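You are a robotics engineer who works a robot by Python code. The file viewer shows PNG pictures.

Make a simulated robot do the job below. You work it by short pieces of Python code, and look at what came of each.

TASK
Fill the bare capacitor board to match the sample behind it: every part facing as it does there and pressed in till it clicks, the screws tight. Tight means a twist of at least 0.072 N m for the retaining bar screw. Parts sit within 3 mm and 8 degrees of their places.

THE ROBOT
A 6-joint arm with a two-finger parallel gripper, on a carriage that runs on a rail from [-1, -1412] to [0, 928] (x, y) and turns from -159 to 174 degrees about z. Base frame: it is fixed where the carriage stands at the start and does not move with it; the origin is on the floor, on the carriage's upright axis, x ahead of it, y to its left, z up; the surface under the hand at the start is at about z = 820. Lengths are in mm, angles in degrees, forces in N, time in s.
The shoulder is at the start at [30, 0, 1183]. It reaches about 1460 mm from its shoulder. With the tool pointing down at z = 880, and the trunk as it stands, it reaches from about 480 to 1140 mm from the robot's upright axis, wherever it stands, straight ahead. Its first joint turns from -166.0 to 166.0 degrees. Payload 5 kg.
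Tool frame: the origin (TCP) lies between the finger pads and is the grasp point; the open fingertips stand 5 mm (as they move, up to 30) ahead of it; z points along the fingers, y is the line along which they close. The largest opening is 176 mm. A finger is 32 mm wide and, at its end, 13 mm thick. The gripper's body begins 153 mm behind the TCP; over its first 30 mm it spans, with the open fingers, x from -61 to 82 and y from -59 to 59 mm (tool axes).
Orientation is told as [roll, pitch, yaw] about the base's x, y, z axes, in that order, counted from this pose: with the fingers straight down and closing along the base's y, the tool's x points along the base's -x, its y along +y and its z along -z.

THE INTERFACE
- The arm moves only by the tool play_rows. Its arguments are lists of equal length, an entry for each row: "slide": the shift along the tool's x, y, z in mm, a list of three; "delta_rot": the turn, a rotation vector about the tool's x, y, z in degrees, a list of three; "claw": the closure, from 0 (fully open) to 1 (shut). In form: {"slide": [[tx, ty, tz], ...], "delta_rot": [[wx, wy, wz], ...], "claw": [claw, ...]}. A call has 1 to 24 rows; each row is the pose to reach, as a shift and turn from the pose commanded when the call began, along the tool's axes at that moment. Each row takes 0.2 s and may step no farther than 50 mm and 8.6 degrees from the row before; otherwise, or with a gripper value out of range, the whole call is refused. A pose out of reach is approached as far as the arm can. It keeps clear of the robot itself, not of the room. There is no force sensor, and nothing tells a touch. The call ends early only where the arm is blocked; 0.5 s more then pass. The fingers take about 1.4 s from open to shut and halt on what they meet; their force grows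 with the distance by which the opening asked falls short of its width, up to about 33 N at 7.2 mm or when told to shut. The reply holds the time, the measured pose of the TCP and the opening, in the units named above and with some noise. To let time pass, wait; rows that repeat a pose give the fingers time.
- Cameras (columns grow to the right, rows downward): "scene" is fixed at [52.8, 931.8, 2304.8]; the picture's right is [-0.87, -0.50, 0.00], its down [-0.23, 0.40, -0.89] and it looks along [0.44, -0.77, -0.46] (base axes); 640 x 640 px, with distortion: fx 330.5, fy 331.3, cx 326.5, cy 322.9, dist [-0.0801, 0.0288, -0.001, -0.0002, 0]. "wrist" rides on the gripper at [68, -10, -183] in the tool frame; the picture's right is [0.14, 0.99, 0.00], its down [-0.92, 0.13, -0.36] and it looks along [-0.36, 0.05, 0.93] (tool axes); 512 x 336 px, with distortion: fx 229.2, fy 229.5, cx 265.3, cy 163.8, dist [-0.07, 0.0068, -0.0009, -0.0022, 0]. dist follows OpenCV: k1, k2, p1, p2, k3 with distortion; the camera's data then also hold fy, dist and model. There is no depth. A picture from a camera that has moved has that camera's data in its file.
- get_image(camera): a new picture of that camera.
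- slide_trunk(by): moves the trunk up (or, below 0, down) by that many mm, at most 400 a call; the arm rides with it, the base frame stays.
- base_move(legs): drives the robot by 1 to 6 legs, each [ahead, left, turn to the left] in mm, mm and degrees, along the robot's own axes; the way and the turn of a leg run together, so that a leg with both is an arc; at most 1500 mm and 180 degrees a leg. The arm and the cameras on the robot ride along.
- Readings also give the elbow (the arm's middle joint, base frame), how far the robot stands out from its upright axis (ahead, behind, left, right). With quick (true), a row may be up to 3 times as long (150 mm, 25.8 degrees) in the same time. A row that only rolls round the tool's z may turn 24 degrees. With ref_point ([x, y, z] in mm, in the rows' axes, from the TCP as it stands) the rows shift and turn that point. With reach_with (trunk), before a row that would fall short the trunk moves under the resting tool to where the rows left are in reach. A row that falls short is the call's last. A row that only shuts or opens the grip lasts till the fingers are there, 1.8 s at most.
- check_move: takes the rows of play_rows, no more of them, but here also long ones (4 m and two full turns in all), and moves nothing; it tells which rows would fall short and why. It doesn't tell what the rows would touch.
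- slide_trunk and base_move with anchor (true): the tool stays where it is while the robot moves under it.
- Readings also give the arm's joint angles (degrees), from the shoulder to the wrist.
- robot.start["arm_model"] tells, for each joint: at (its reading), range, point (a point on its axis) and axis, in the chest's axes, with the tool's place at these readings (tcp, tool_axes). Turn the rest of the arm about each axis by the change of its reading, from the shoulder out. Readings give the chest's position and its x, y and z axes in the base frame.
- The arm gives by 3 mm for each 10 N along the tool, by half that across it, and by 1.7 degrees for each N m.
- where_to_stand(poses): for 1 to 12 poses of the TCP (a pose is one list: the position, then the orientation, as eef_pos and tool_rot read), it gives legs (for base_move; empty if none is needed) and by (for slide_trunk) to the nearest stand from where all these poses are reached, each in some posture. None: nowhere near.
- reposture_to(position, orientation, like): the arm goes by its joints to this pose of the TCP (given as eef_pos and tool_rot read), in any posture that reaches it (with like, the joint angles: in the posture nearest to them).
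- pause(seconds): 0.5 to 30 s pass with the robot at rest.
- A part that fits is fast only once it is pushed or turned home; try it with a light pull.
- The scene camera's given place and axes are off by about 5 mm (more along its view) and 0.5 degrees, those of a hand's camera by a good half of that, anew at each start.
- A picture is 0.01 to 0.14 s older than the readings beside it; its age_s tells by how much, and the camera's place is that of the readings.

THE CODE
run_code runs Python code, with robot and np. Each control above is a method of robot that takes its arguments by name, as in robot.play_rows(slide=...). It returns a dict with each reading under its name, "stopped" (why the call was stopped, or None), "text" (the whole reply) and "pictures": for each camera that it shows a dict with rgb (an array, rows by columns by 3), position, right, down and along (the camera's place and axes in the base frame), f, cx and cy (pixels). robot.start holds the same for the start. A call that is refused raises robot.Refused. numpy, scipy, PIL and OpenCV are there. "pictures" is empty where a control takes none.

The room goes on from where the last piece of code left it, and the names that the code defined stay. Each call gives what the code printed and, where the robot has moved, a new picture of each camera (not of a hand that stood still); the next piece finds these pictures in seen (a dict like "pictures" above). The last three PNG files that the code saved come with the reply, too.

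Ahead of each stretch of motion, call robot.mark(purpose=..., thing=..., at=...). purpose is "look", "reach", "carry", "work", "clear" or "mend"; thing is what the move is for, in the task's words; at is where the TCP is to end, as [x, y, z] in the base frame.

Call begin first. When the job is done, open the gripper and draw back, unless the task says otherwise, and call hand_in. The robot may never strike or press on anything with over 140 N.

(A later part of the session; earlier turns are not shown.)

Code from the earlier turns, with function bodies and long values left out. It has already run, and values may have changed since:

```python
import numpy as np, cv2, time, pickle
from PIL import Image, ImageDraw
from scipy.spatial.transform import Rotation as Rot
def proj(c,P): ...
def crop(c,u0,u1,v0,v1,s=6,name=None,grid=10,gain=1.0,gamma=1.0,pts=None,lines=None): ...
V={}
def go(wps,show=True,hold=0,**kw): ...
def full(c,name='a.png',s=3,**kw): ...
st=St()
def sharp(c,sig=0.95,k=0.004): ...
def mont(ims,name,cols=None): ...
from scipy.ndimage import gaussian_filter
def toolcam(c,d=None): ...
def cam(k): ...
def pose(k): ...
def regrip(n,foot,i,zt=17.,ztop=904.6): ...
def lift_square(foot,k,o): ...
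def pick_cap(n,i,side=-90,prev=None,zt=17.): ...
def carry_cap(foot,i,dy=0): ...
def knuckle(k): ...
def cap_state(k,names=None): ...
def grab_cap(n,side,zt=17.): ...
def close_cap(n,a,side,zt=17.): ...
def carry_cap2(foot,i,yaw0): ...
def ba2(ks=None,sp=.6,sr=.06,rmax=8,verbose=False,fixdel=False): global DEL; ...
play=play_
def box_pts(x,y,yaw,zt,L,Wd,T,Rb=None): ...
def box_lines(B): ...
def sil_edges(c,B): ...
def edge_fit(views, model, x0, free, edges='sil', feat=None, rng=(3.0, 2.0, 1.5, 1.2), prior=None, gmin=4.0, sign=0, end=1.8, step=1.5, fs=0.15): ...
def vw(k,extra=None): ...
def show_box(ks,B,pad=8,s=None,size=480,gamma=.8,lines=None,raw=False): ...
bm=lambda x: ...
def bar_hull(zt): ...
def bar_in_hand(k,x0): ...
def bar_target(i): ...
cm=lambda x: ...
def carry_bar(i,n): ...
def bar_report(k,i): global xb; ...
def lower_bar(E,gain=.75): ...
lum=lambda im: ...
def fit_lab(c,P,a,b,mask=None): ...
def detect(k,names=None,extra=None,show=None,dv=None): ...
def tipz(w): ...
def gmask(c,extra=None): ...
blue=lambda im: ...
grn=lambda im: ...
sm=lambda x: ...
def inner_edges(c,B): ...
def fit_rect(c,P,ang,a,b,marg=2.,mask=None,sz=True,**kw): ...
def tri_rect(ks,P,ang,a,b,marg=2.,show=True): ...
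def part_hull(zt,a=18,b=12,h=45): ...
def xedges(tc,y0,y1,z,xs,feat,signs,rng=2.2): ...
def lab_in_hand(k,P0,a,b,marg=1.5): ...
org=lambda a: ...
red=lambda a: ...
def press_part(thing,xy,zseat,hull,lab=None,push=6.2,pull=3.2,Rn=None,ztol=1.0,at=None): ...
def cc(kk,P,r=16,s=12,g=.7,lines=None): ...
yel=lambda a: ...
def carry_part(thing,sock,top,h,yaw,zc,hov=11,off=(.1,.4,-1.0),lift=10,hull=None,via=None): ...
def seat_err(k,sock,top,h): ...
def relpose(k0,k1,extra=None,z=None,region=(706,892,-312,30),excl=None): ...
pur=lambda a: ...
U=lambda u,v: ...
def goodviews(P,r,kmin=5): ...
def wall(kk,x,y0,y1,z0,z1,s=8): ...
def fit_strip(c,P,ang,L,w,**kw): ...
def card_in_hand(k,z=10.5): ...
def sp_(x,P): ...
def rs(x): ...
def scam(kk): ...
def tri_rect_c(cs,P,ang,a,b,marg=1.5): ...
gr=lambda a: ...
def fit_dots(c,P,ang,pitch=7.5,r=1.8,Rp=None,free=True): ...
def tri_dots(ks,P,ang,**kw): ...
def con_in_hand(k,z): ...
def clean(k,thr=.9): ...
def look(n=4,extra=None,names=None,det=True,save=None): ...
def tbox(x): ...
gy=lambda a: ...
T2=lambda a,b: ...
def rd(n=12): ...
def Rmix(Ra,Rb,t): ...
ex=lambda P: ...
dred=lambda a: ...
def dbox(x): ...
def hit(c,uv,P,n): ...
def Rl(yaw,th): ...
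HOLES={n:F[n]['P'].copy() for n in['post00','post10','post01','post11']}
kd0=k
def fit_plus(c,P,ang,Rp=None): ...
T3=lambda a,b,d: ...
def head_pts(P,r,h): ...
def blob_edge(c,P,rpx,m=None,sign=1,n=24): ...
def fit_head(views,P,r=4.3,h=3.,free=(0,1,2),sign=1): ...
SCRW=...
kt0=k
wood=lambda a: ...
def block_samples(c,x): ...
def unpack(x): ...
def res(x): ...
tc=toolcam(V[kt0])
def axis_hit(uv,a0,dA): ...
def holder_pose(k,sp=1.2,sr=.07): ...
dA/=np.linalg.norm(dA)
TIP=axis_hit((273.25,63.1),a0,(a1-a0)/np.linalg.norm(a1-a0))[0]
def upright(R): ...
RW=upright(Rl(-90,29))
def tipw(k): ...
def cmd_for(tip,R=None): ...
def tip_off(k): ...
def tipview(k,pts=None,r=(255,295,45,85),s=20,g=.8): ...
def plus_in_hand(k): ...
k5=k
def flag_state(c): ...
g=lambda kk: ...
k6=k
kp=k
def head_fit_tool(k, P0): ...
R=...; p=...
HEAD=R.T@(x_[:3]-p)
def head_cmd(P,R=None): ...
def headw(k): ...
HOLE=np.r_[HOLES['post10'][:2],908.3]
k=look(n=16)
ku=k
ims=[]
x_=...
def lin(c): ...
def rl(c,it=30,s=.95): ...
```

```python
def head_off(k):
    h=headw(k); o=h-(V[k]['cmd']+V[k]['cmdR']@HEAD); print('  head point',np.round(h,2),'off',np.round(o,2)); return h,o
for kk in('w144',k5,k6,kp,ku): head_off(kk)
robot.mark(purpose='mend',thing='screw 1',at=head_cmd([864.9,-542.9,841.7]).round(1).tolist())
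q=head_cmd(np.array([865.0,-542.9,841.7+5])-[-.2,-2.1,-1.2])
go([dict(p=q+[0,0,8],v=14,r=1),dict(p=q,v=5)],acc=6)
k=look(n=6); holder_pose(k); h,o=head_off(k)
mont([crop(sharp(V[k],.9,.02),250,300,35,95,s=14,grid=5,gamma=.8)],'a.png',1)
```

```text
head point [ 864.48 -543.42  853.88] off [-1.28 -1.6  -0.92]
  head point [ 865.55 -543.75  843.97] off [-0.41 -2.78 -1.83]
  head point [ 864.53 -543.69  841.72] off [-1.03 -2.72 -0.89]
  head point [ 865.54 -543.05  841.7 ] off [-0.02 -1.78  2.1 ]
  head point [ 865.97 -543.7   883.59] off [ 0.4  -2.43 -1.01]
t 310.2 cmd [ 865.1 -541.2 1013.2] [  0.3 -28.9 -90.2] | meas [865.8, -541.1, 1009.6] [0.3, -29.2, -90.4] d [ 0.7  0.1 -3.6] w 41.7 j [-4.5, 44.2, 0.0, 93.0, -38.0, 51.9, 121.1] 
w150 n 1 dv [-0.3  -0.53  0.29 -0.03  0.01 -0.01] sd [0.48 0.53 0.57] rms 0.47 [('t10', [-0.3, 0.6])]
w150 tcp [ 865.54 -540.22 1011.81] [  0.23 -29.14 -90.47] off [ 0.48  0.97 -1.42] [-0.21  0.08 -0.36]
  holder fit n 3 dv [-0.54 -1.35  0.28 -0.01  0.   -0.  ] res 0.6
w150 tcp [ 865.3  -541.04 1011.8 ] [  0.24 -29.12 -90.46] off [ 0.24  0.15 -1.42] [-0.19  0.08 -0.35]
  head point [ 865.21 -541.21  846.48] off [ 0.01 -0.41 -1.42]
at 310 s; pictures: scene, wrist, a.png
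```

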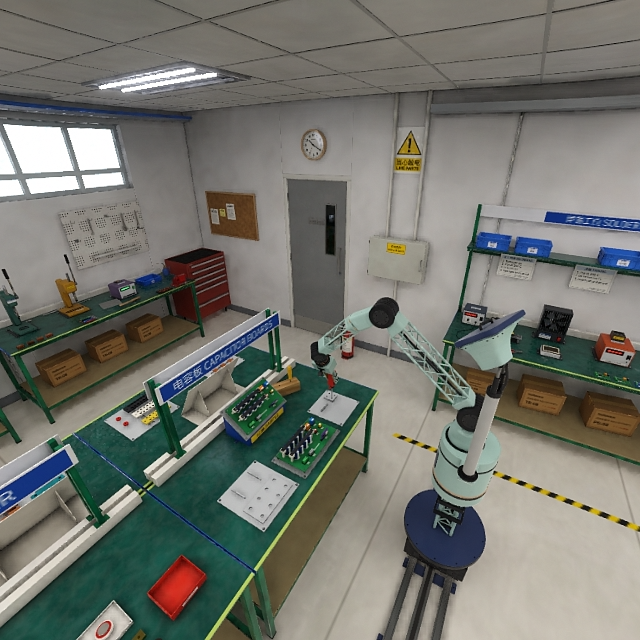

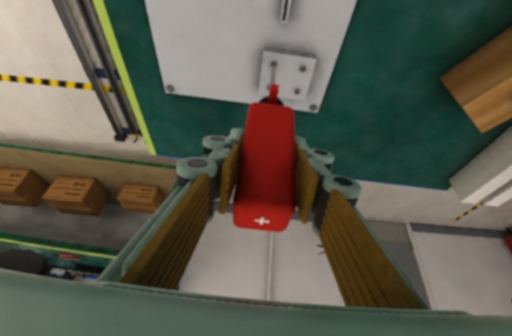

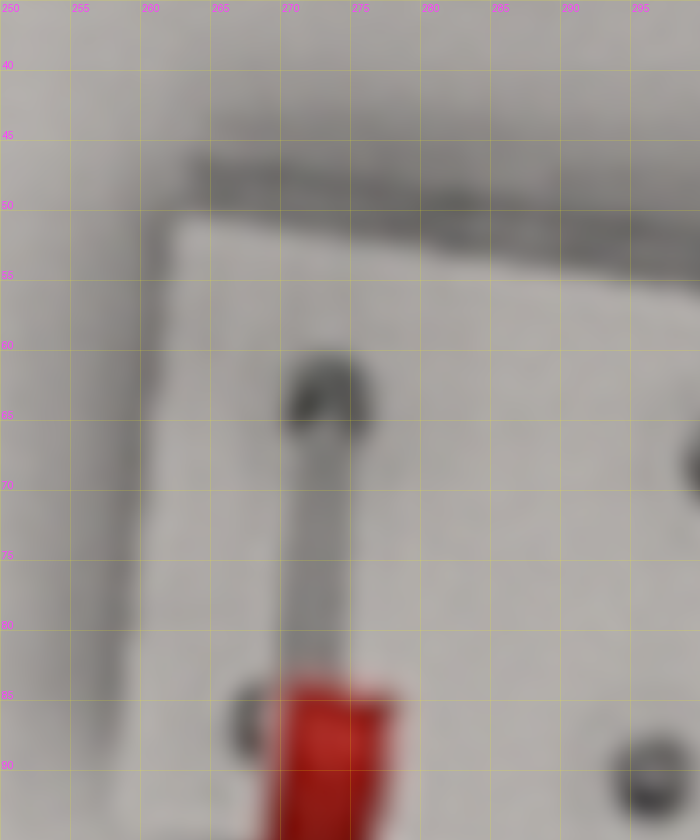

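```python
x_,e,N=head_fit_tool(k,np.r_[SCRW['s01'],841.7]); print('head if still down',np.round(x_[:3],2),'tool',np.round(pose(k)[1].T@(x_[:3]-pose(k)[0]),2))
xy=st.p[:2]+[-.1,-1.1]
go([dict(p=np.r_[xy,st.p[2]-1.2],v=2)],acc=4)
k=look(n=6); holder_pose(k); h,o=head_off(k); ka=k
x_,e,N=head_fit_tool(k,np.r_[SCRW['s01'],841.7]); print('head if still down',np.round(x_[:3],2))
mont([rl(V[kk],60) for kk in(kp,'w150',k)],'a.png',4)
```

```text
head if still down [ 865.47 -543.23  841.7 ] tool [ 80.88  -0.44 149.66]
t 311.1 cmd [ 865.  -542.3 1012. ] [  0.3 -28.9 -90.2] | meas [864.4, -542.6, 1011.2] [0.3, -29.0, -90.3] d [-0.6 -0.3 -0.8] w 41.7 j [-4.3, 44.1, 0.0, 93.2, -38.1, 51.7, 121.0] 
w151 n 2 dv [-0.14 -0.6   0.3  -0.03  0.01  0.  ] sd [0.41 0.45 0.51] rms 0.2 []
w151 tcp [ 864.74 -543.84 1011.85] [  0.22 -29.08 -90.42] off [-0.22 -1.55 -0.17] [-0.15  0.1  -0.31]
  holder fit n 4 dv [-0.37 -0.54 -0.02 -0.01  0.01  0.02] res 1.2
w151 tcp [ 864.51 -543.78 1011.53] [  0.22 -29.06 -90.41] off [-0.45 -1.49 -0.5 ] [-0.13  0.1  -0.3 ]
  head point [ 864.36 -543.78  846.2 ] off [-0.74 -1.88 -0.5 ]
head if still down [ 865.47 -544.15  841.7 ]
at 311 s; pictures: scene, wrist, a.png
```

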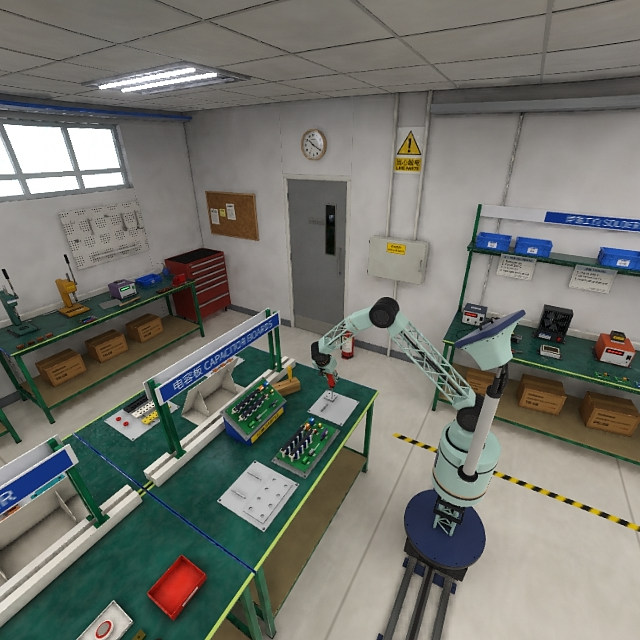

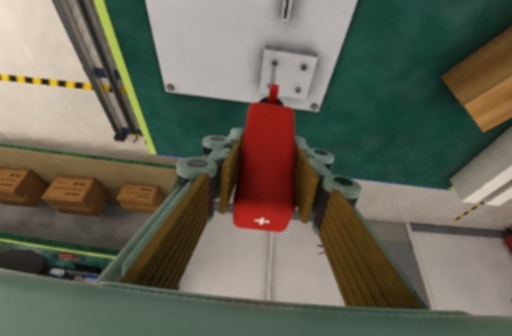

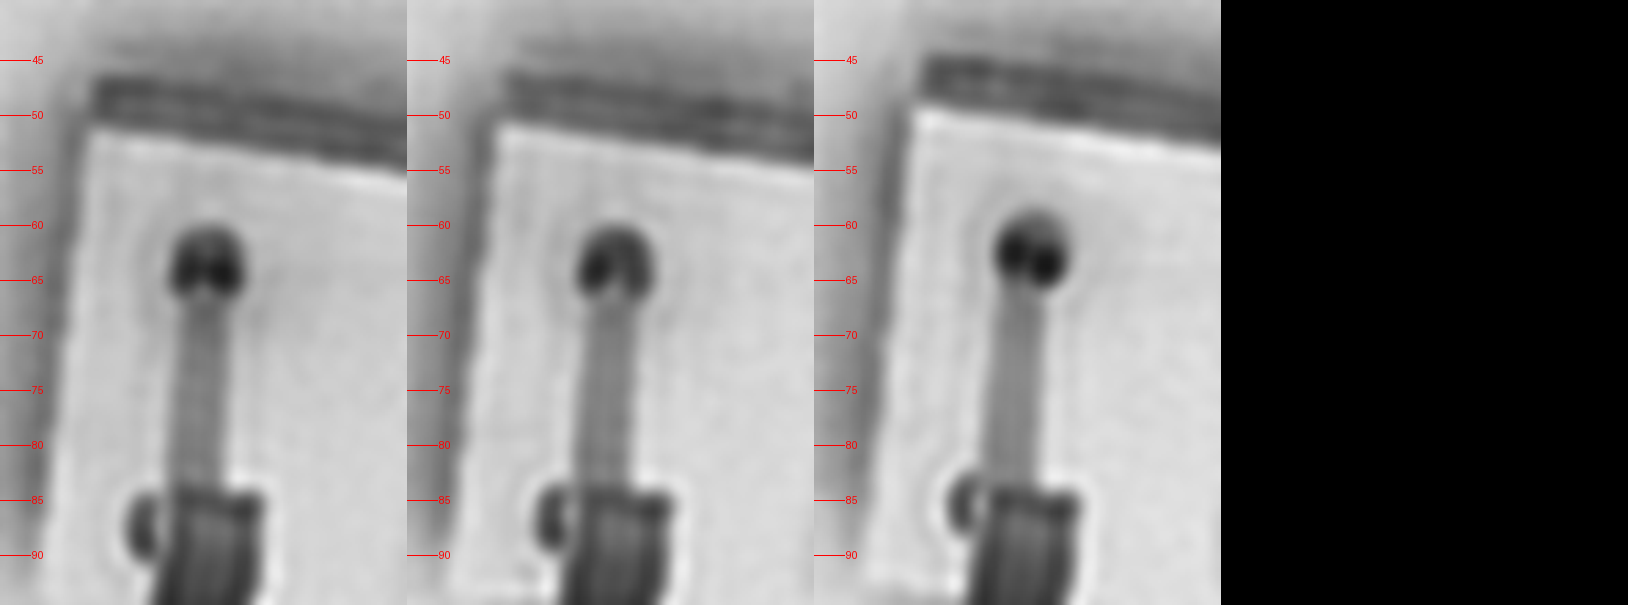

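```python
def turn_rows(deg,dz=0,step=7.5,dxy=(0,0)):
    n=int(np.ceil(abs(deg)/step)); h=st.p+st.R@HEAD; rows=[]
    for i in range(1,n+1):
        R=Rot.from_euler('z',deg*i/n,degrees=True).as_matrix()@st.R; rows.append((h+np.r_[dxy,dz]*i/n-R@HEAD,R,st.claw))
    return rows
robot.mark(purpose='work',thing='screw 1 (seat the bit)',at=head_cmd([864.9,-542.9,841.7]).round(1).tolist())
xy=st.p[:2]+[.5,.2]
go([dict(p=np.r_[xy,1006.0],v=2.5)],acc=4)
k=look(n=6); holder_pose(k); h,o=head_off(k); kb=k
play(turn_rows(-30,step=6))
k=look(n=6); holder_pose(k); h,o=head_off(k); plus_in_hand(k); print(flag_state(V[k]))
mont([rl(V[kk],60) for kk in(kp,kb,k)]+[crop(sharp(V[k],.9,.02),240,305,45,115,s=8.6,grid=0,gamma=.8)],'a.png',4)
```

```text
t 312.3 cmd [ 865.5 -542.1 1006. ] [  0.3 -28.9 -90.2] | meas [865.3, -542.2, 1006.7] [-0.1, -29.1, -90.2] d [-0.2 -0.1  0.7] w 41.7 j [-4.4, 44.7, 0.0, 92.8, -38.1, 52.1, 121.0] 
w152 n 2 dv [ 0.01 -0.8   0.28 -0.04  0.    0.01] sd [0.42 0.46 0.52] rms 0.34 [('t00', [0.2, 0.5])]
w152 tcp [ 865.99 -542.64 1008.15] [ -0.1  -29.27 -90.23] off [ 0.53 -0.55  2.15] [-0.34  0.38 -0.28]
  holder fit n 4 dv [-0.19 -1.18 -0.25 -0.01  0.01  0.02] res 1.3
w152 tcp [ 865.8  -543.02 1007.62] [ -0.11 -29.24 -90.22] off [ 0.33 -0.93  1.62] [-0.31  0.38 -0.27]
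  head point [ 864.84 -543.53  842.3 ] off [-0.76 -1.83  1.62]
t 314.7 cmd [ 865.3 -542.  1006. ] [   0.3  -28.9 -120.2] | meas [865.8, -541.9, 1006.8] [-0.2, -29.0, -119.9] d [0.5 0.1 0.8] w 41.7 j [-2.6, 50.3, 0.0, 79.4, -25.9, 69.2, 135.9] 
w153 n 2 dv [-0.4  -0.64  0.4  -0.03  0.02 -0.01] sd [0.41 0.46 0.52] rms 0.3 [('t10', [-0.2, 0.6])]
w153 tcp [ 866.45 -542.98 1007.3 ] [  -0.18  -29.06 -119.86] off [ 1.16 -1.01  1.3 ] [0.11 0.46 0.05]
  holder fit n 4 dv [-0.75 -0.64  0.24 -0.01  0.01  0.01] res 1.5
w153 tcp [ 866.09 -542.97 1007.13] [  -0.19  -29.04 -119.84] off [ 0.81 -1.    1.13] [0.13 0.45 0.07]
  head point [ 865.12 -542.33  841.81] off [-0.48 -0.63  1.13]
  plus uv [261.2  220.65]
[  84.25   25.52  273.12 7718.83]
at 315 s; pictures: scene, wrist
```

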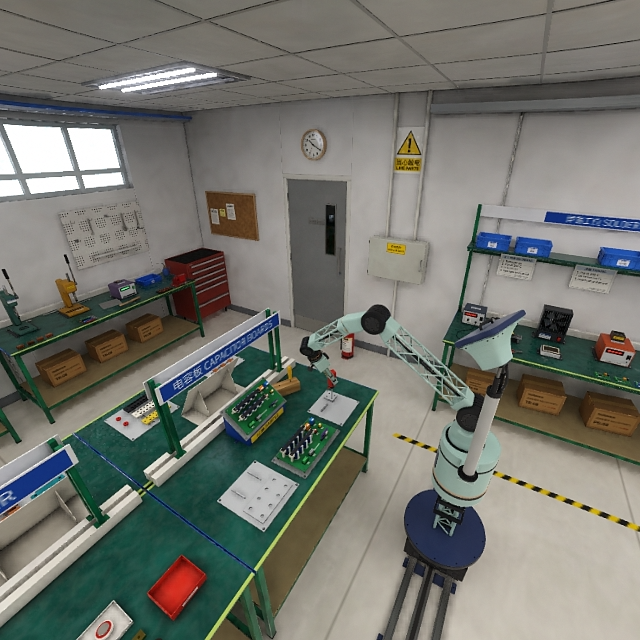

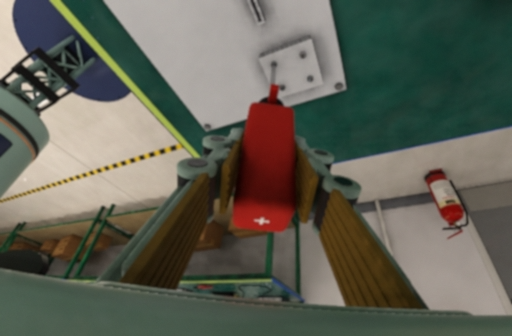

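```python
kc_=k
play(turn_rows(60,step=6.7))
k=look(n=6); holder_pose(k); h,o=head_off(k); plus_in_hand(k); print(flag_state(V[k]))
mont([rl(V[kk],60) for kk in(kp,kb,kc_,k)],'a.png',4)
mont([crop(sharp(V[kk],.9,.02),240,305,45,115,s=8.6,grid=0,gamma=.8) for kk in(kb,kc_,k)],'b.png',3)
```

```text
t 320.7 cmd [ 865.7 -542.1 1006. ] [  0.3 -28.9 -60.2] | meas [864.3, -542.9, 1007.3] [0.8, -28.9, -60.3] d [-1.4 -0.8  1.3] w 41.7 j [-3.0, 39.2, 0.0, 105.8, -53.5, 31.9, 108.5] 
w154 n 1 dv [-0.11 -0.73  0.47 -0.04  0.02  0.03] sd [0.43 0.51 0.56] rms 0.52 [('t00', [-0.4, 0.6])]
w154 tcp [ 864.91 -543.56 1006.52] [  0.82 -28.95 -60.2 ] off [-0.77 -1.46  0.52] [ 0.19 -0.39  0.19]
  holder fit n 3 dv [-0.12 -0.89  0.62 -0.01  0.02  0.02] res 1.4
w154 tcp [ 864.9  -543.73 1006.67] [  0.84 -28.93 -60.21] off [-0.78 -1.63  0.67] [ 0.22 -0.39  0.19]
  head point [ 865.95 -542.7   841.35] off [ 0.35 -1.    0.68]
  plus uv [261.44 220.9 ]
[  83.98   30.8   273.33 8792.33]
at 321 s; pictures: scene, wrist, a.png, b.png
```

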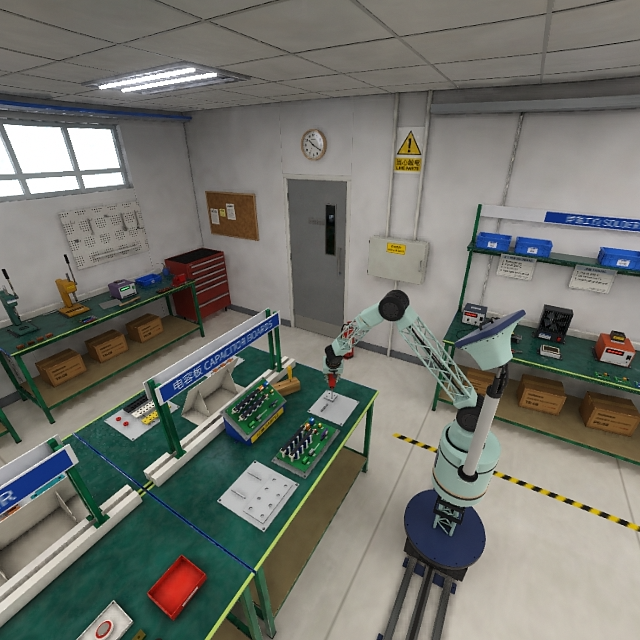

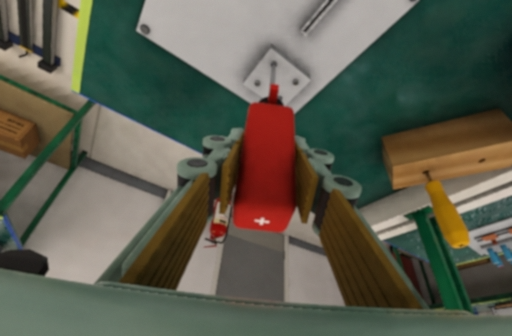

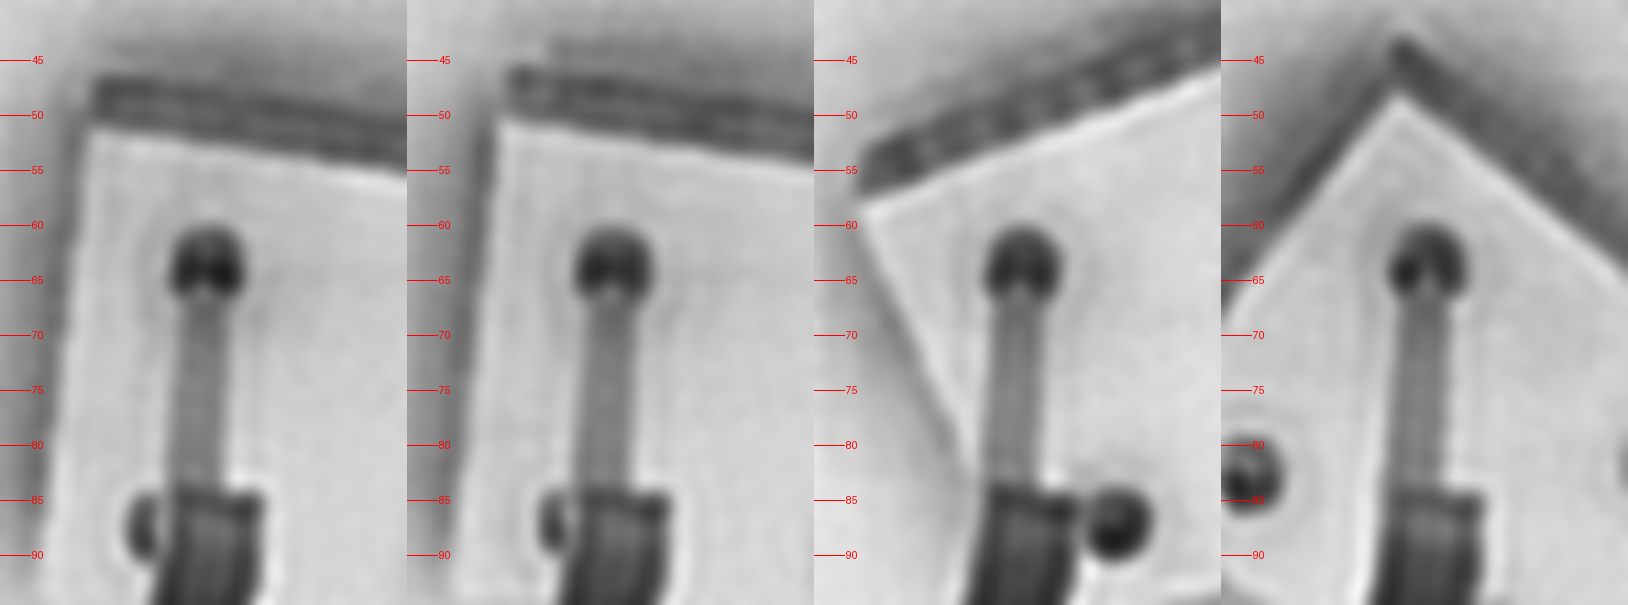

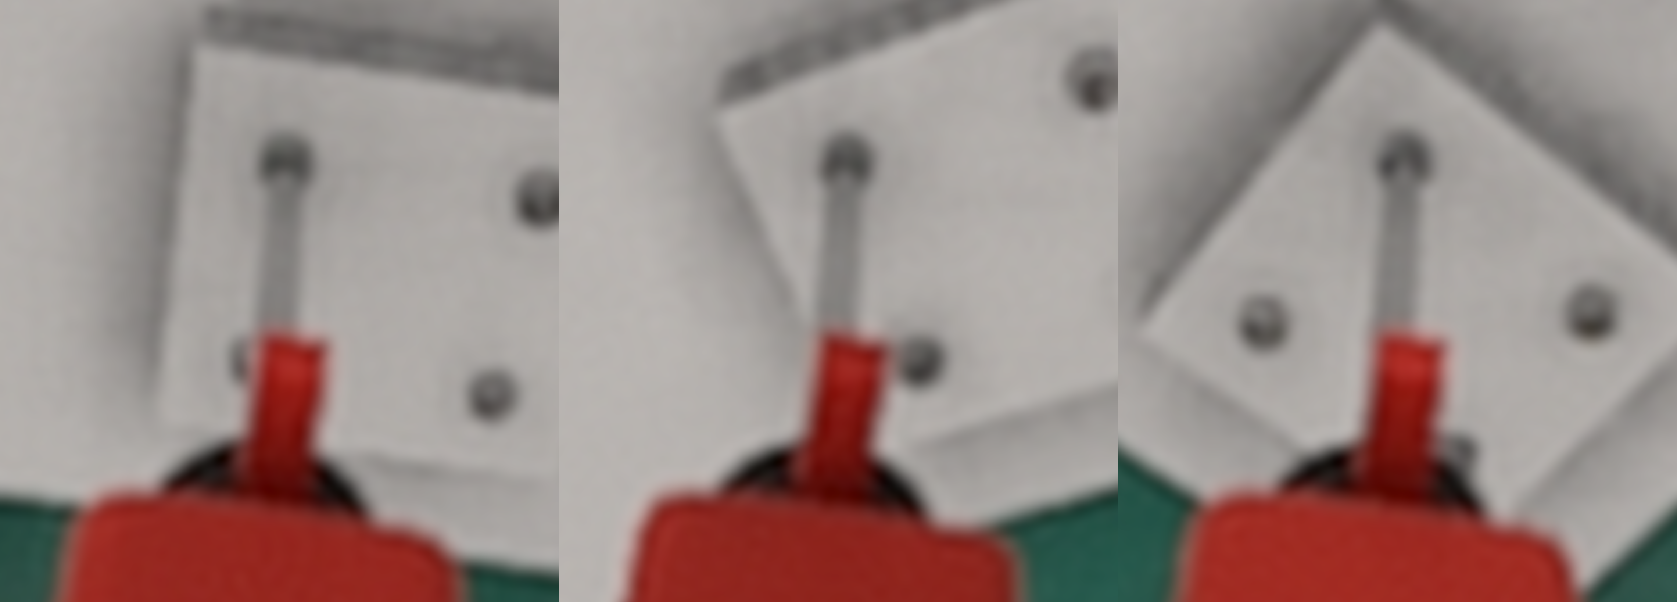

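```python
kd_=k
robot.mark(purpose='work',thing='screw 1 (try the hold)',at=head_cmd([864.7,-542.9,846.7],st.R).round(1).tolist())
go([dict(p=st.p+[-.7,-.1,1.5],v=2,r=.3),dict(p=st.p+[-.7,-.1,7.0],v=2)],acc=3)
k=look(n=8); holder_pose(k); h,o=head_off(k); plus_in_hand(k)
x_,e,N=head_fit_tool(k,np.r_[SCRW['s01'],841.7]); print('head if still down',np.round(x_[:3],2))
mont([rl(V[kk],60) for kk in(kd_,k)],'a.png',4)
```

```text
t 322.1 cmd [ 865.  -542.2 1013. ] [  0.3 -28.9 -60.2] | meas [865.5, -542.7, 1012.1] [0.3, -28.9, -60.3] d [ 0.5 -0.5 -0.9] w 41.7 j [-3.0, 39.0, 0.0, 105.3, -52.3, 32.8, 107.3] 
w155 n 1 dv [ 0.42 -0.11 -0.03 -0.   -0.02  0.01] sd [0.41 0.48 0.56] rms 0.16 []
w155 tcp [ 865.28 -544.84 1011.79] [  0.24 -28.94 -60.34] off [ 0.3  -2.64 -1.21] [-0.05  0.06 -0.22]
  holder fit n 3 dv [ 0.69  0.71 -0.2   0.    0.01  0.02] res 1.5
w155 tcp [ 865.55 -544.02 1011.62] [  0.22 -28.92 -60.32] off [ 0.58 -1.82 -1.38] [-0.04  0.09 -0.21]
  head point [ 865.22 -543.73  846.3 ] off [ 0.32 -1.93 -1.38]
  plus uv [261.43 220.9 ]
head if still down [ 865.04 -542.7   841.7 ]
at 322 s; pictures: scene, wrist, a.png
```

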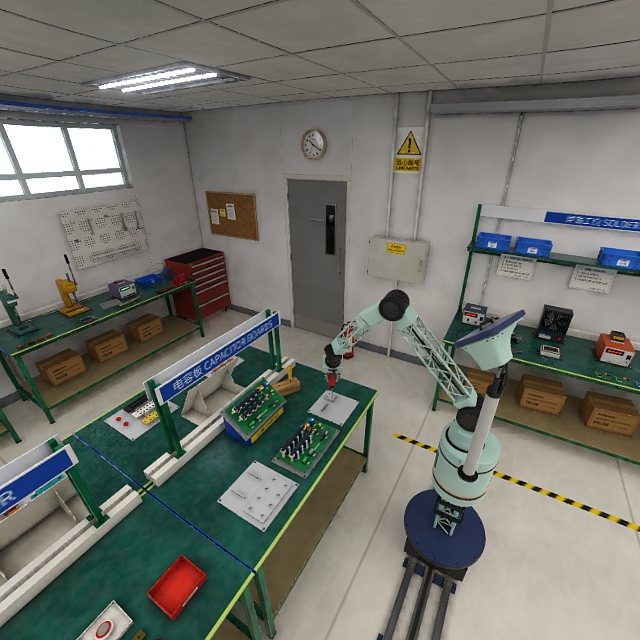

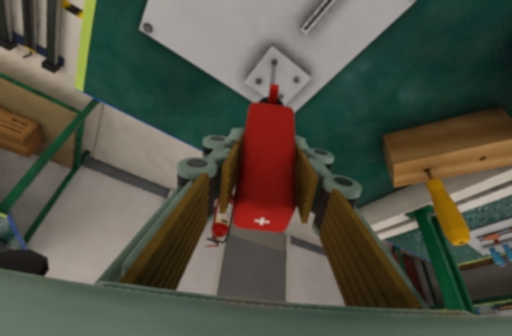

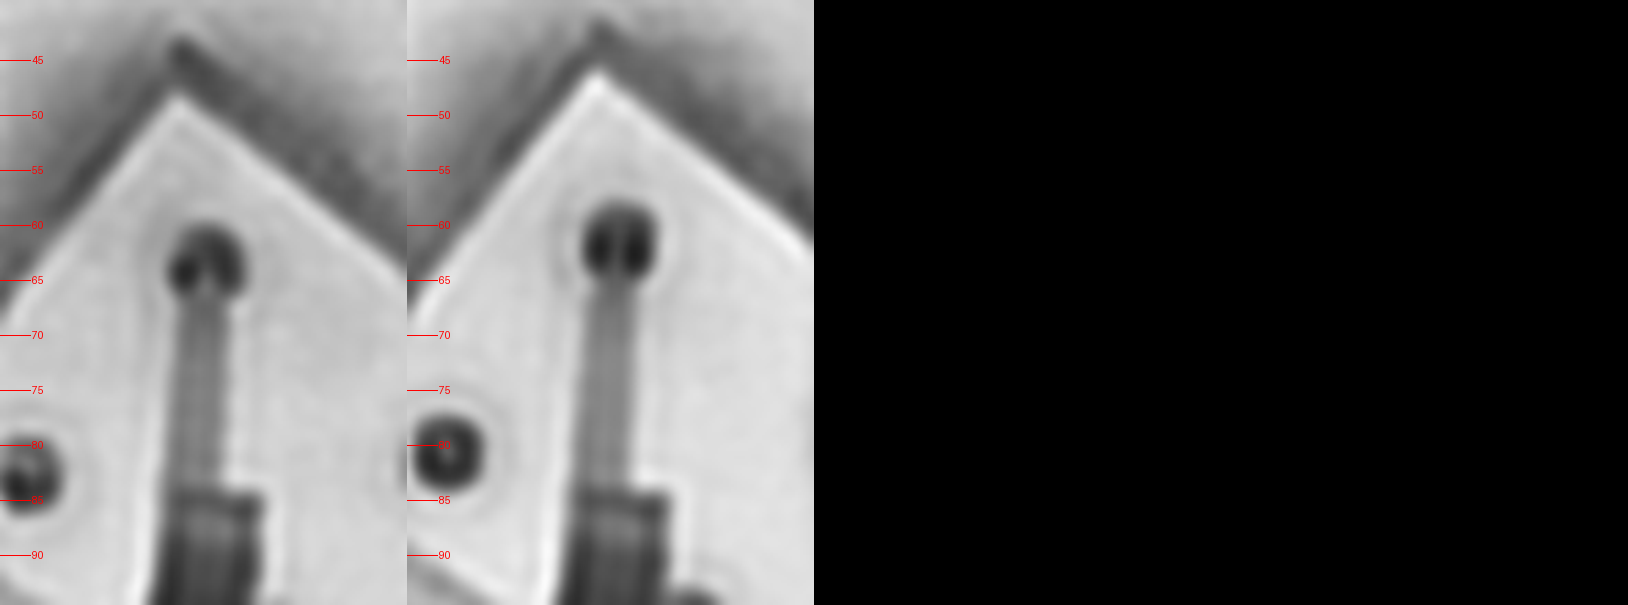

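```python
robot.mark(purpose='work',thing='screw 1 (firm push on the bit)',at=head_cmd([864.7,-542.9,841.7],st.R).round(1).tolist())
go([dict(p=st.p+[-.1,.5,-6],v=3,r=.3),dict(p=np.r_[st.p[:2]+[.3,-.3],1000.8],v=3)],acc=3,hold=2)
fr=[robot.get_image(camera='wrist')['pictures']['wrist'] for _ in range(3)]
k=look(n=6); holder_pose(k); h,o=head_off(k); plus_in_hand(k); print([flag_state(c).tolist() for c in fr+[V[k]]])
ke=k
mont([crop(sharp(c,.9,.02),240,305,45,115,s=8.6,grid=0,gamma=.8) for c in(V[kd_],fr[0],V[k])],'b.png',3)
```

```text
t 323.8 cmd [ 865.3 -542.5 1000.8] [  0.3 -28.9 -60.2] | meas [865.3, -542.5, 1005.7] [0.5, -29.0, -60.2] d [0.  0.  4.9] w 41.7 j [-3.1, 39.4, 0.0, 105.5, -53.4, 32.4, 108.5] 
w156 n 1 dv [ 0.6  -0.53  0.19 -0.03 -0.02  0.03] sd [0.42 0.52 0.56] rms 0.53 [('t00', [0.1, 0.7])]
w156 tcp [ 865.23 -542.73 1007.6 ] [  0.43 -29.14 -60.25] off [-0.05 -0.22  6.8 ] [-0.14 -0.19 -0.04]
  holder fit n 3 dv [ 0.75 -0.86 -0.3  -0.01  0.    0.02] res 1.7
w156 tcp [ 865.38 -543.05 1007.11] [  0.42 -29.12 -60.25] off [ 0.1  -0.55  6.31] [-0.13 -0.16 -0.05]
  head point [ 865.78 -543.01  841.79] off [ 0.58 -0.91  6.31]
  plus uv [261.1  221.47]
[[84.02, 29.24, 273.41, 8124.0], [84.02, 28.39, 273.39, 8059.0], [84.05, 27.61, 273.41, 7537.0], [84.11, 30.87, 273.35, 9006.5]]
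at 324 s; pictures: scene, wrist, b.png
```

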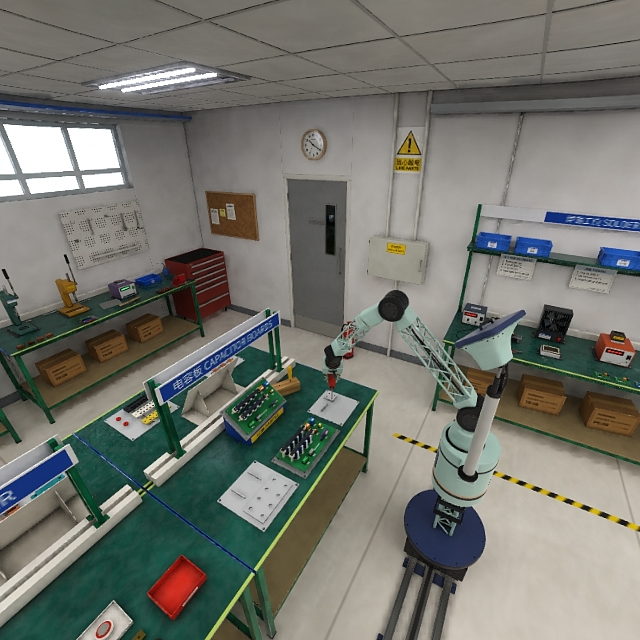

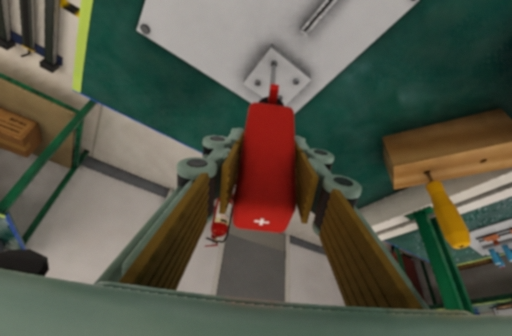

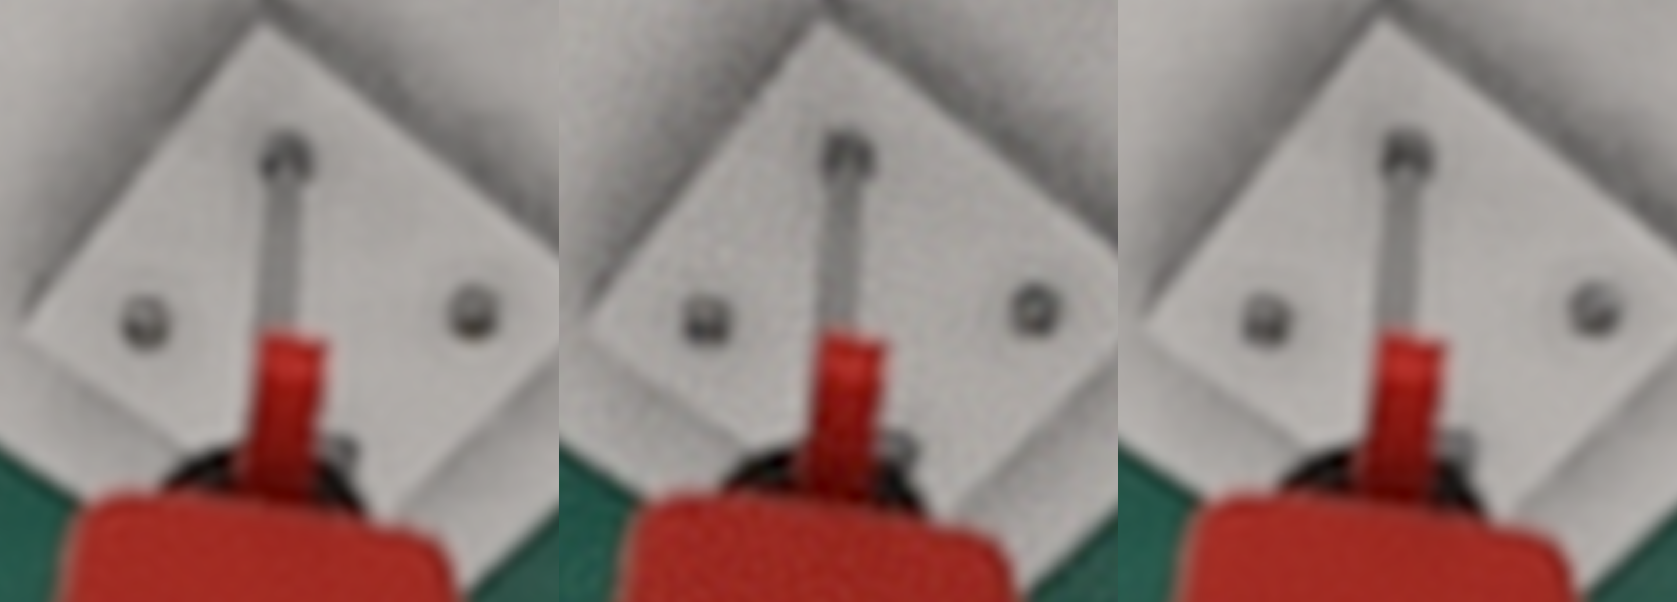

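```python
robot.mark(purpose='clear',thing='screw 1',at=(st.p+[0,0,30]).round(1).tolist())
go([dict(p=np.r_[st.p[:2]+[-.6,.9],1007.5],v=3,r=.3),dict(p=np.r_[st.p[:2]+[-.6,.9],1030],v=4)],acc=3)
k=look(n=10); holder_pose(k); h,o=head_off(k); plus_in_hand(k); kf=k
mont([rl(V[kk],60) for kk in(ke,k)],'a.png',4)
full(sharp(cam(k),.9,.03),'b.png',gamma=.85)
```

```text
t 326.2 cmd [ 864.7 -541.6 1030. ] [  0.3 -28.9 -60.2] | meas [865.1, -540.1, 1029.9] [0.2, -28.8, -60.2] d [ 0.4  1.5 -0.1] w 41.7 j [-3.2, 37.9, 0.0, 105.0, -50.5, 33.7, 105.4] 
w157 n 1 dv [ 0.03 -0.38  0.24 -0.02 -0.01 -0.01] sd [0.5  0.51 0.56] rms 0.29 []
w157 tcp [ 865.22 -540.99 1028.1 ] [  0.36 -28.8  -60.35] off [ 0.54  0.62 -1.9 ] [ 0.13  0.04 -0.18]
  holder fit n 3 dv [ 0.13 -1.51  0.24 -0.01 -0.    0.  ] res 0.4
w157 tcp [ 865.32 -542.11 1028.09] [  0.36 -28.78 -60.34] off [ 0.64 -0.51 -1.91] [ 0.14  0.04 -0.17]
  head point [ 865.12 -541.3   862.77] off [ 0.52 -0.1  -1.9 ]
  plus uv [261.04 221.59]
at 326 s; pictures: scene, wrist, a.png, b.png
```

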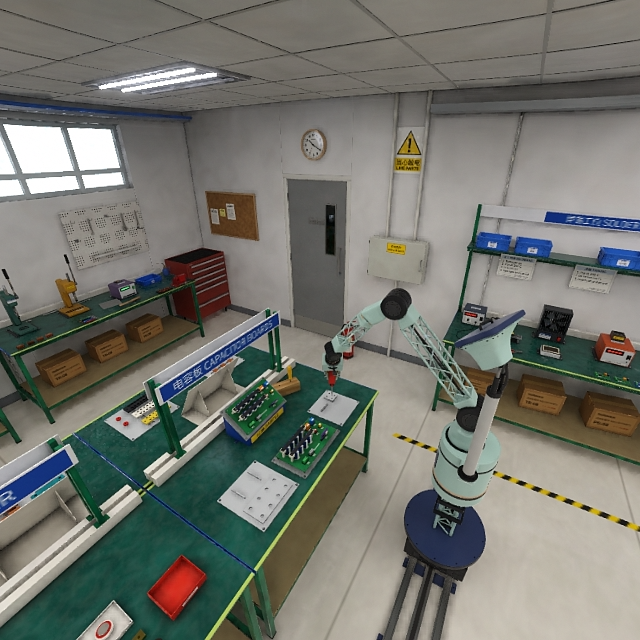

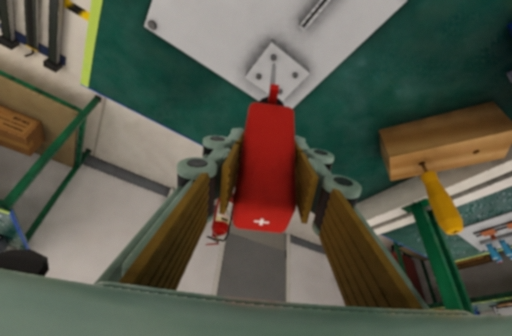

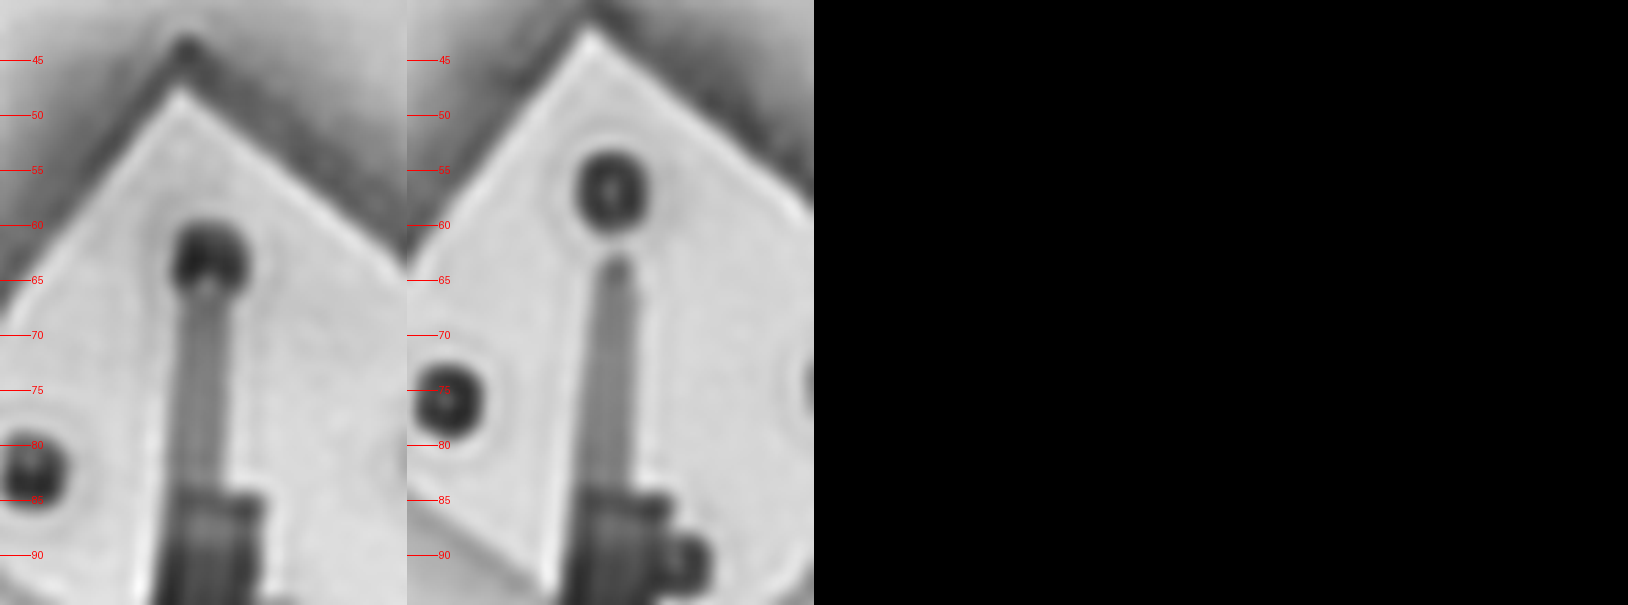

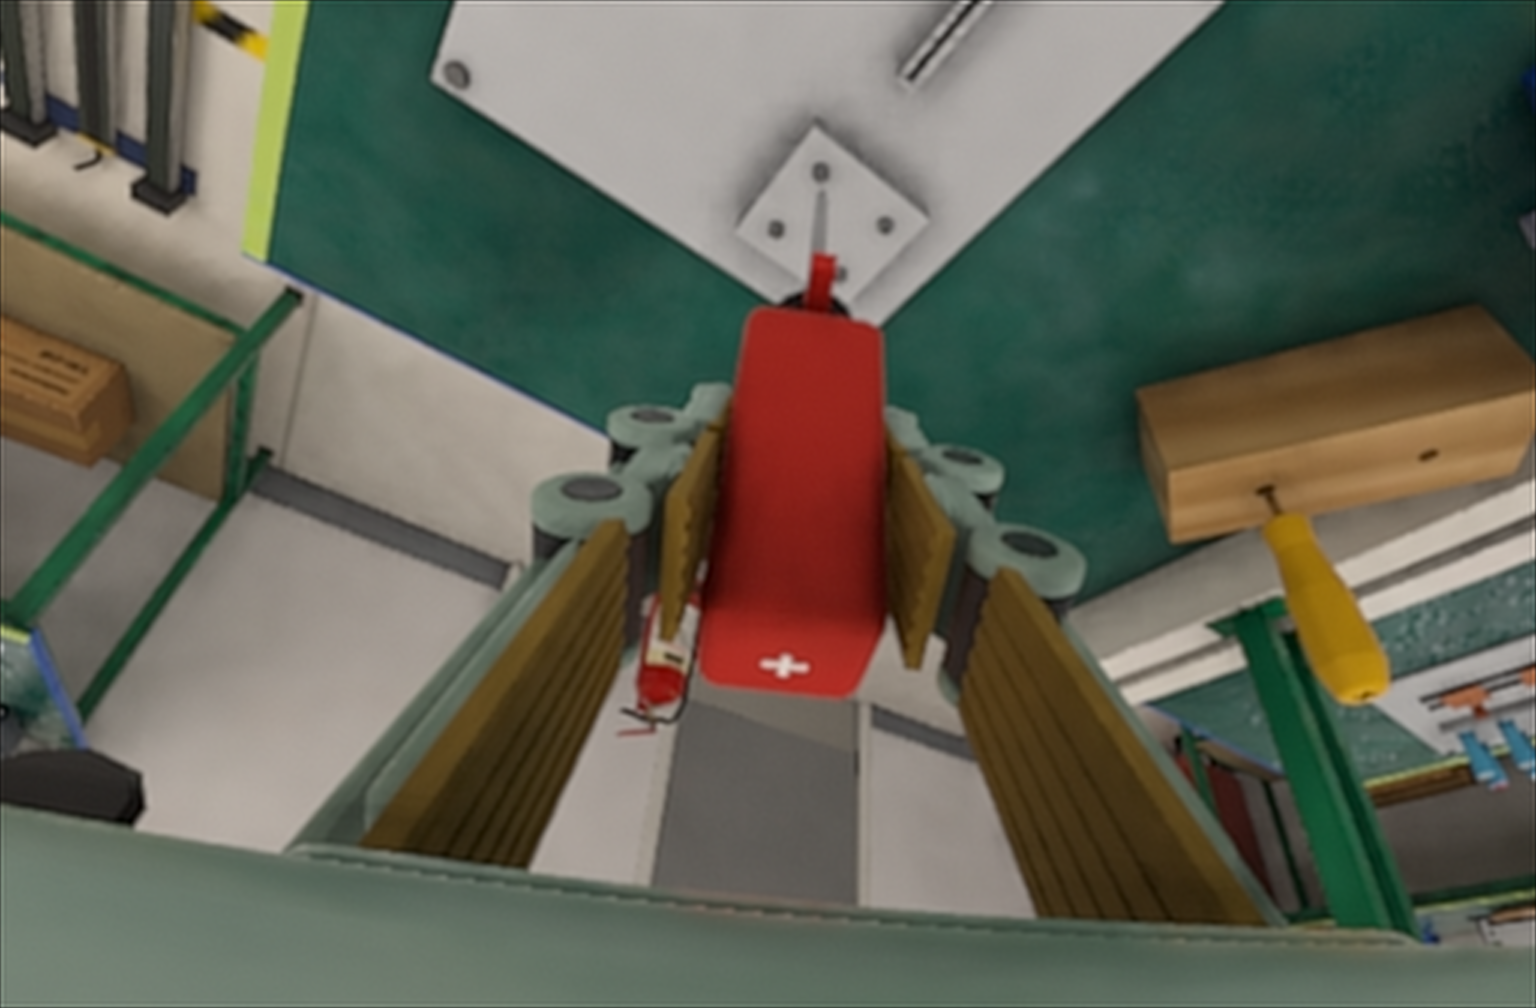

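```python
def face(kk,s,x0=-22,x1=22,z0=-22,z1=32,sc=13,g=.8,yoff=0):
    c=sharp(toolcam(V[kk]),.9,.02); w=V[kk]['w']; zt=tipz(w) if w<120 else 5
    xs=x1-(np.arange(int((x1-x0)*sc))+.5)/sc; zs=zt-26+z0+(np.arange(int((z1-z0)*sc))+.5)/sc; Z,X=np.meshgrid(zs,xs,indexing='ij')
    uv=proj(c,np.stack([X,np.full_like(X,s*(w/2+yoff)),Z],-1)).astype(np.float32); im=cv2.remap(np.asarray(c['rgb'],np.float32),uv[...,0],uv[...,1],cv2.INTER_CUBIC)
    I=Image.fromarray((255*(np.clip(im*1.3,0,255)/255)**g).astype(np.uint8)); D=ImageDraw.Draw(I,'RGBA')
    for z in np.arange(np.ceil(zs[0]/5)*5,zs[-1],5): D.line([(0,(z-zs[0])*sc),(I.width,(z-zs[0])*sc)],fill=(255,255,0,70)); D.text((2,(z-zs[0])*sc-11),'%d'%z,fill=(255,0,0,255))
    for x in(-16,0,16): D.line([((x1-x)*sc,0),((x1-x)*sc,I.height)],fill=(255,255,0,70))
    return I
print([(kk,V[kk]['w']) for kk in V if kk[0]=='w' and V[kk]['w']>45])
mont([face('w0',1),face('w0',-1),face(kd0,1)],'a.png',3)
mont([crop(sharp(V['w0'],.9,.02),352,412,146,218,s=12,grid=0,gamma=.7),crop(sharp(V['w0'],.9,.02),115,175,115,187,s=12,grid=0,gamma=.7)],'b.png',2)
hv=['w1','w93','w94','w116','w124','w125','w143','w149','w153','w157']
for n in('s00','s10','s11'):
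    vs=[]
    for kk in hv:
        c=cam(kk); P=np.r_[SCRW[n],843.5]; u,v=proj(c,P)
        ok={'s00':['w1','w116','w157'],'s10':['w1','w93','w94','w116','w124','w125','w143','w149','w153'],'s11':['w1','w124','w125','w143','w149','w153','w157']}[n]
        if kk in ok: vs.append((c,None))
    x_,e,N=fit_head(vs,np.r_[SCRW[n],841.7],free=(0,1,2,3,4)); print(n,len(vs),np.round(x_,2),e)
```

```text
[('w0', 175.9), ('w1', 175.9), ('w2', 175.9), ('w3', 175.9), ('w4', 53.0), ('w5', 53.0), ('w62', 114.1), ('w73', 71.1), ('w140', 54.9), ('w141', 54.9)]
s00 3 [ 864.21 -577.35  842.94    4.02    5.44] 0.1
s10 9 [ 904.49 -577.9   842.24    4.19    4.71] 0.11
s11 7 [ 904.73 -543.09  841.22    4.15    5.17] 0.1
at 326 s; pictures: a.png, b.png
```

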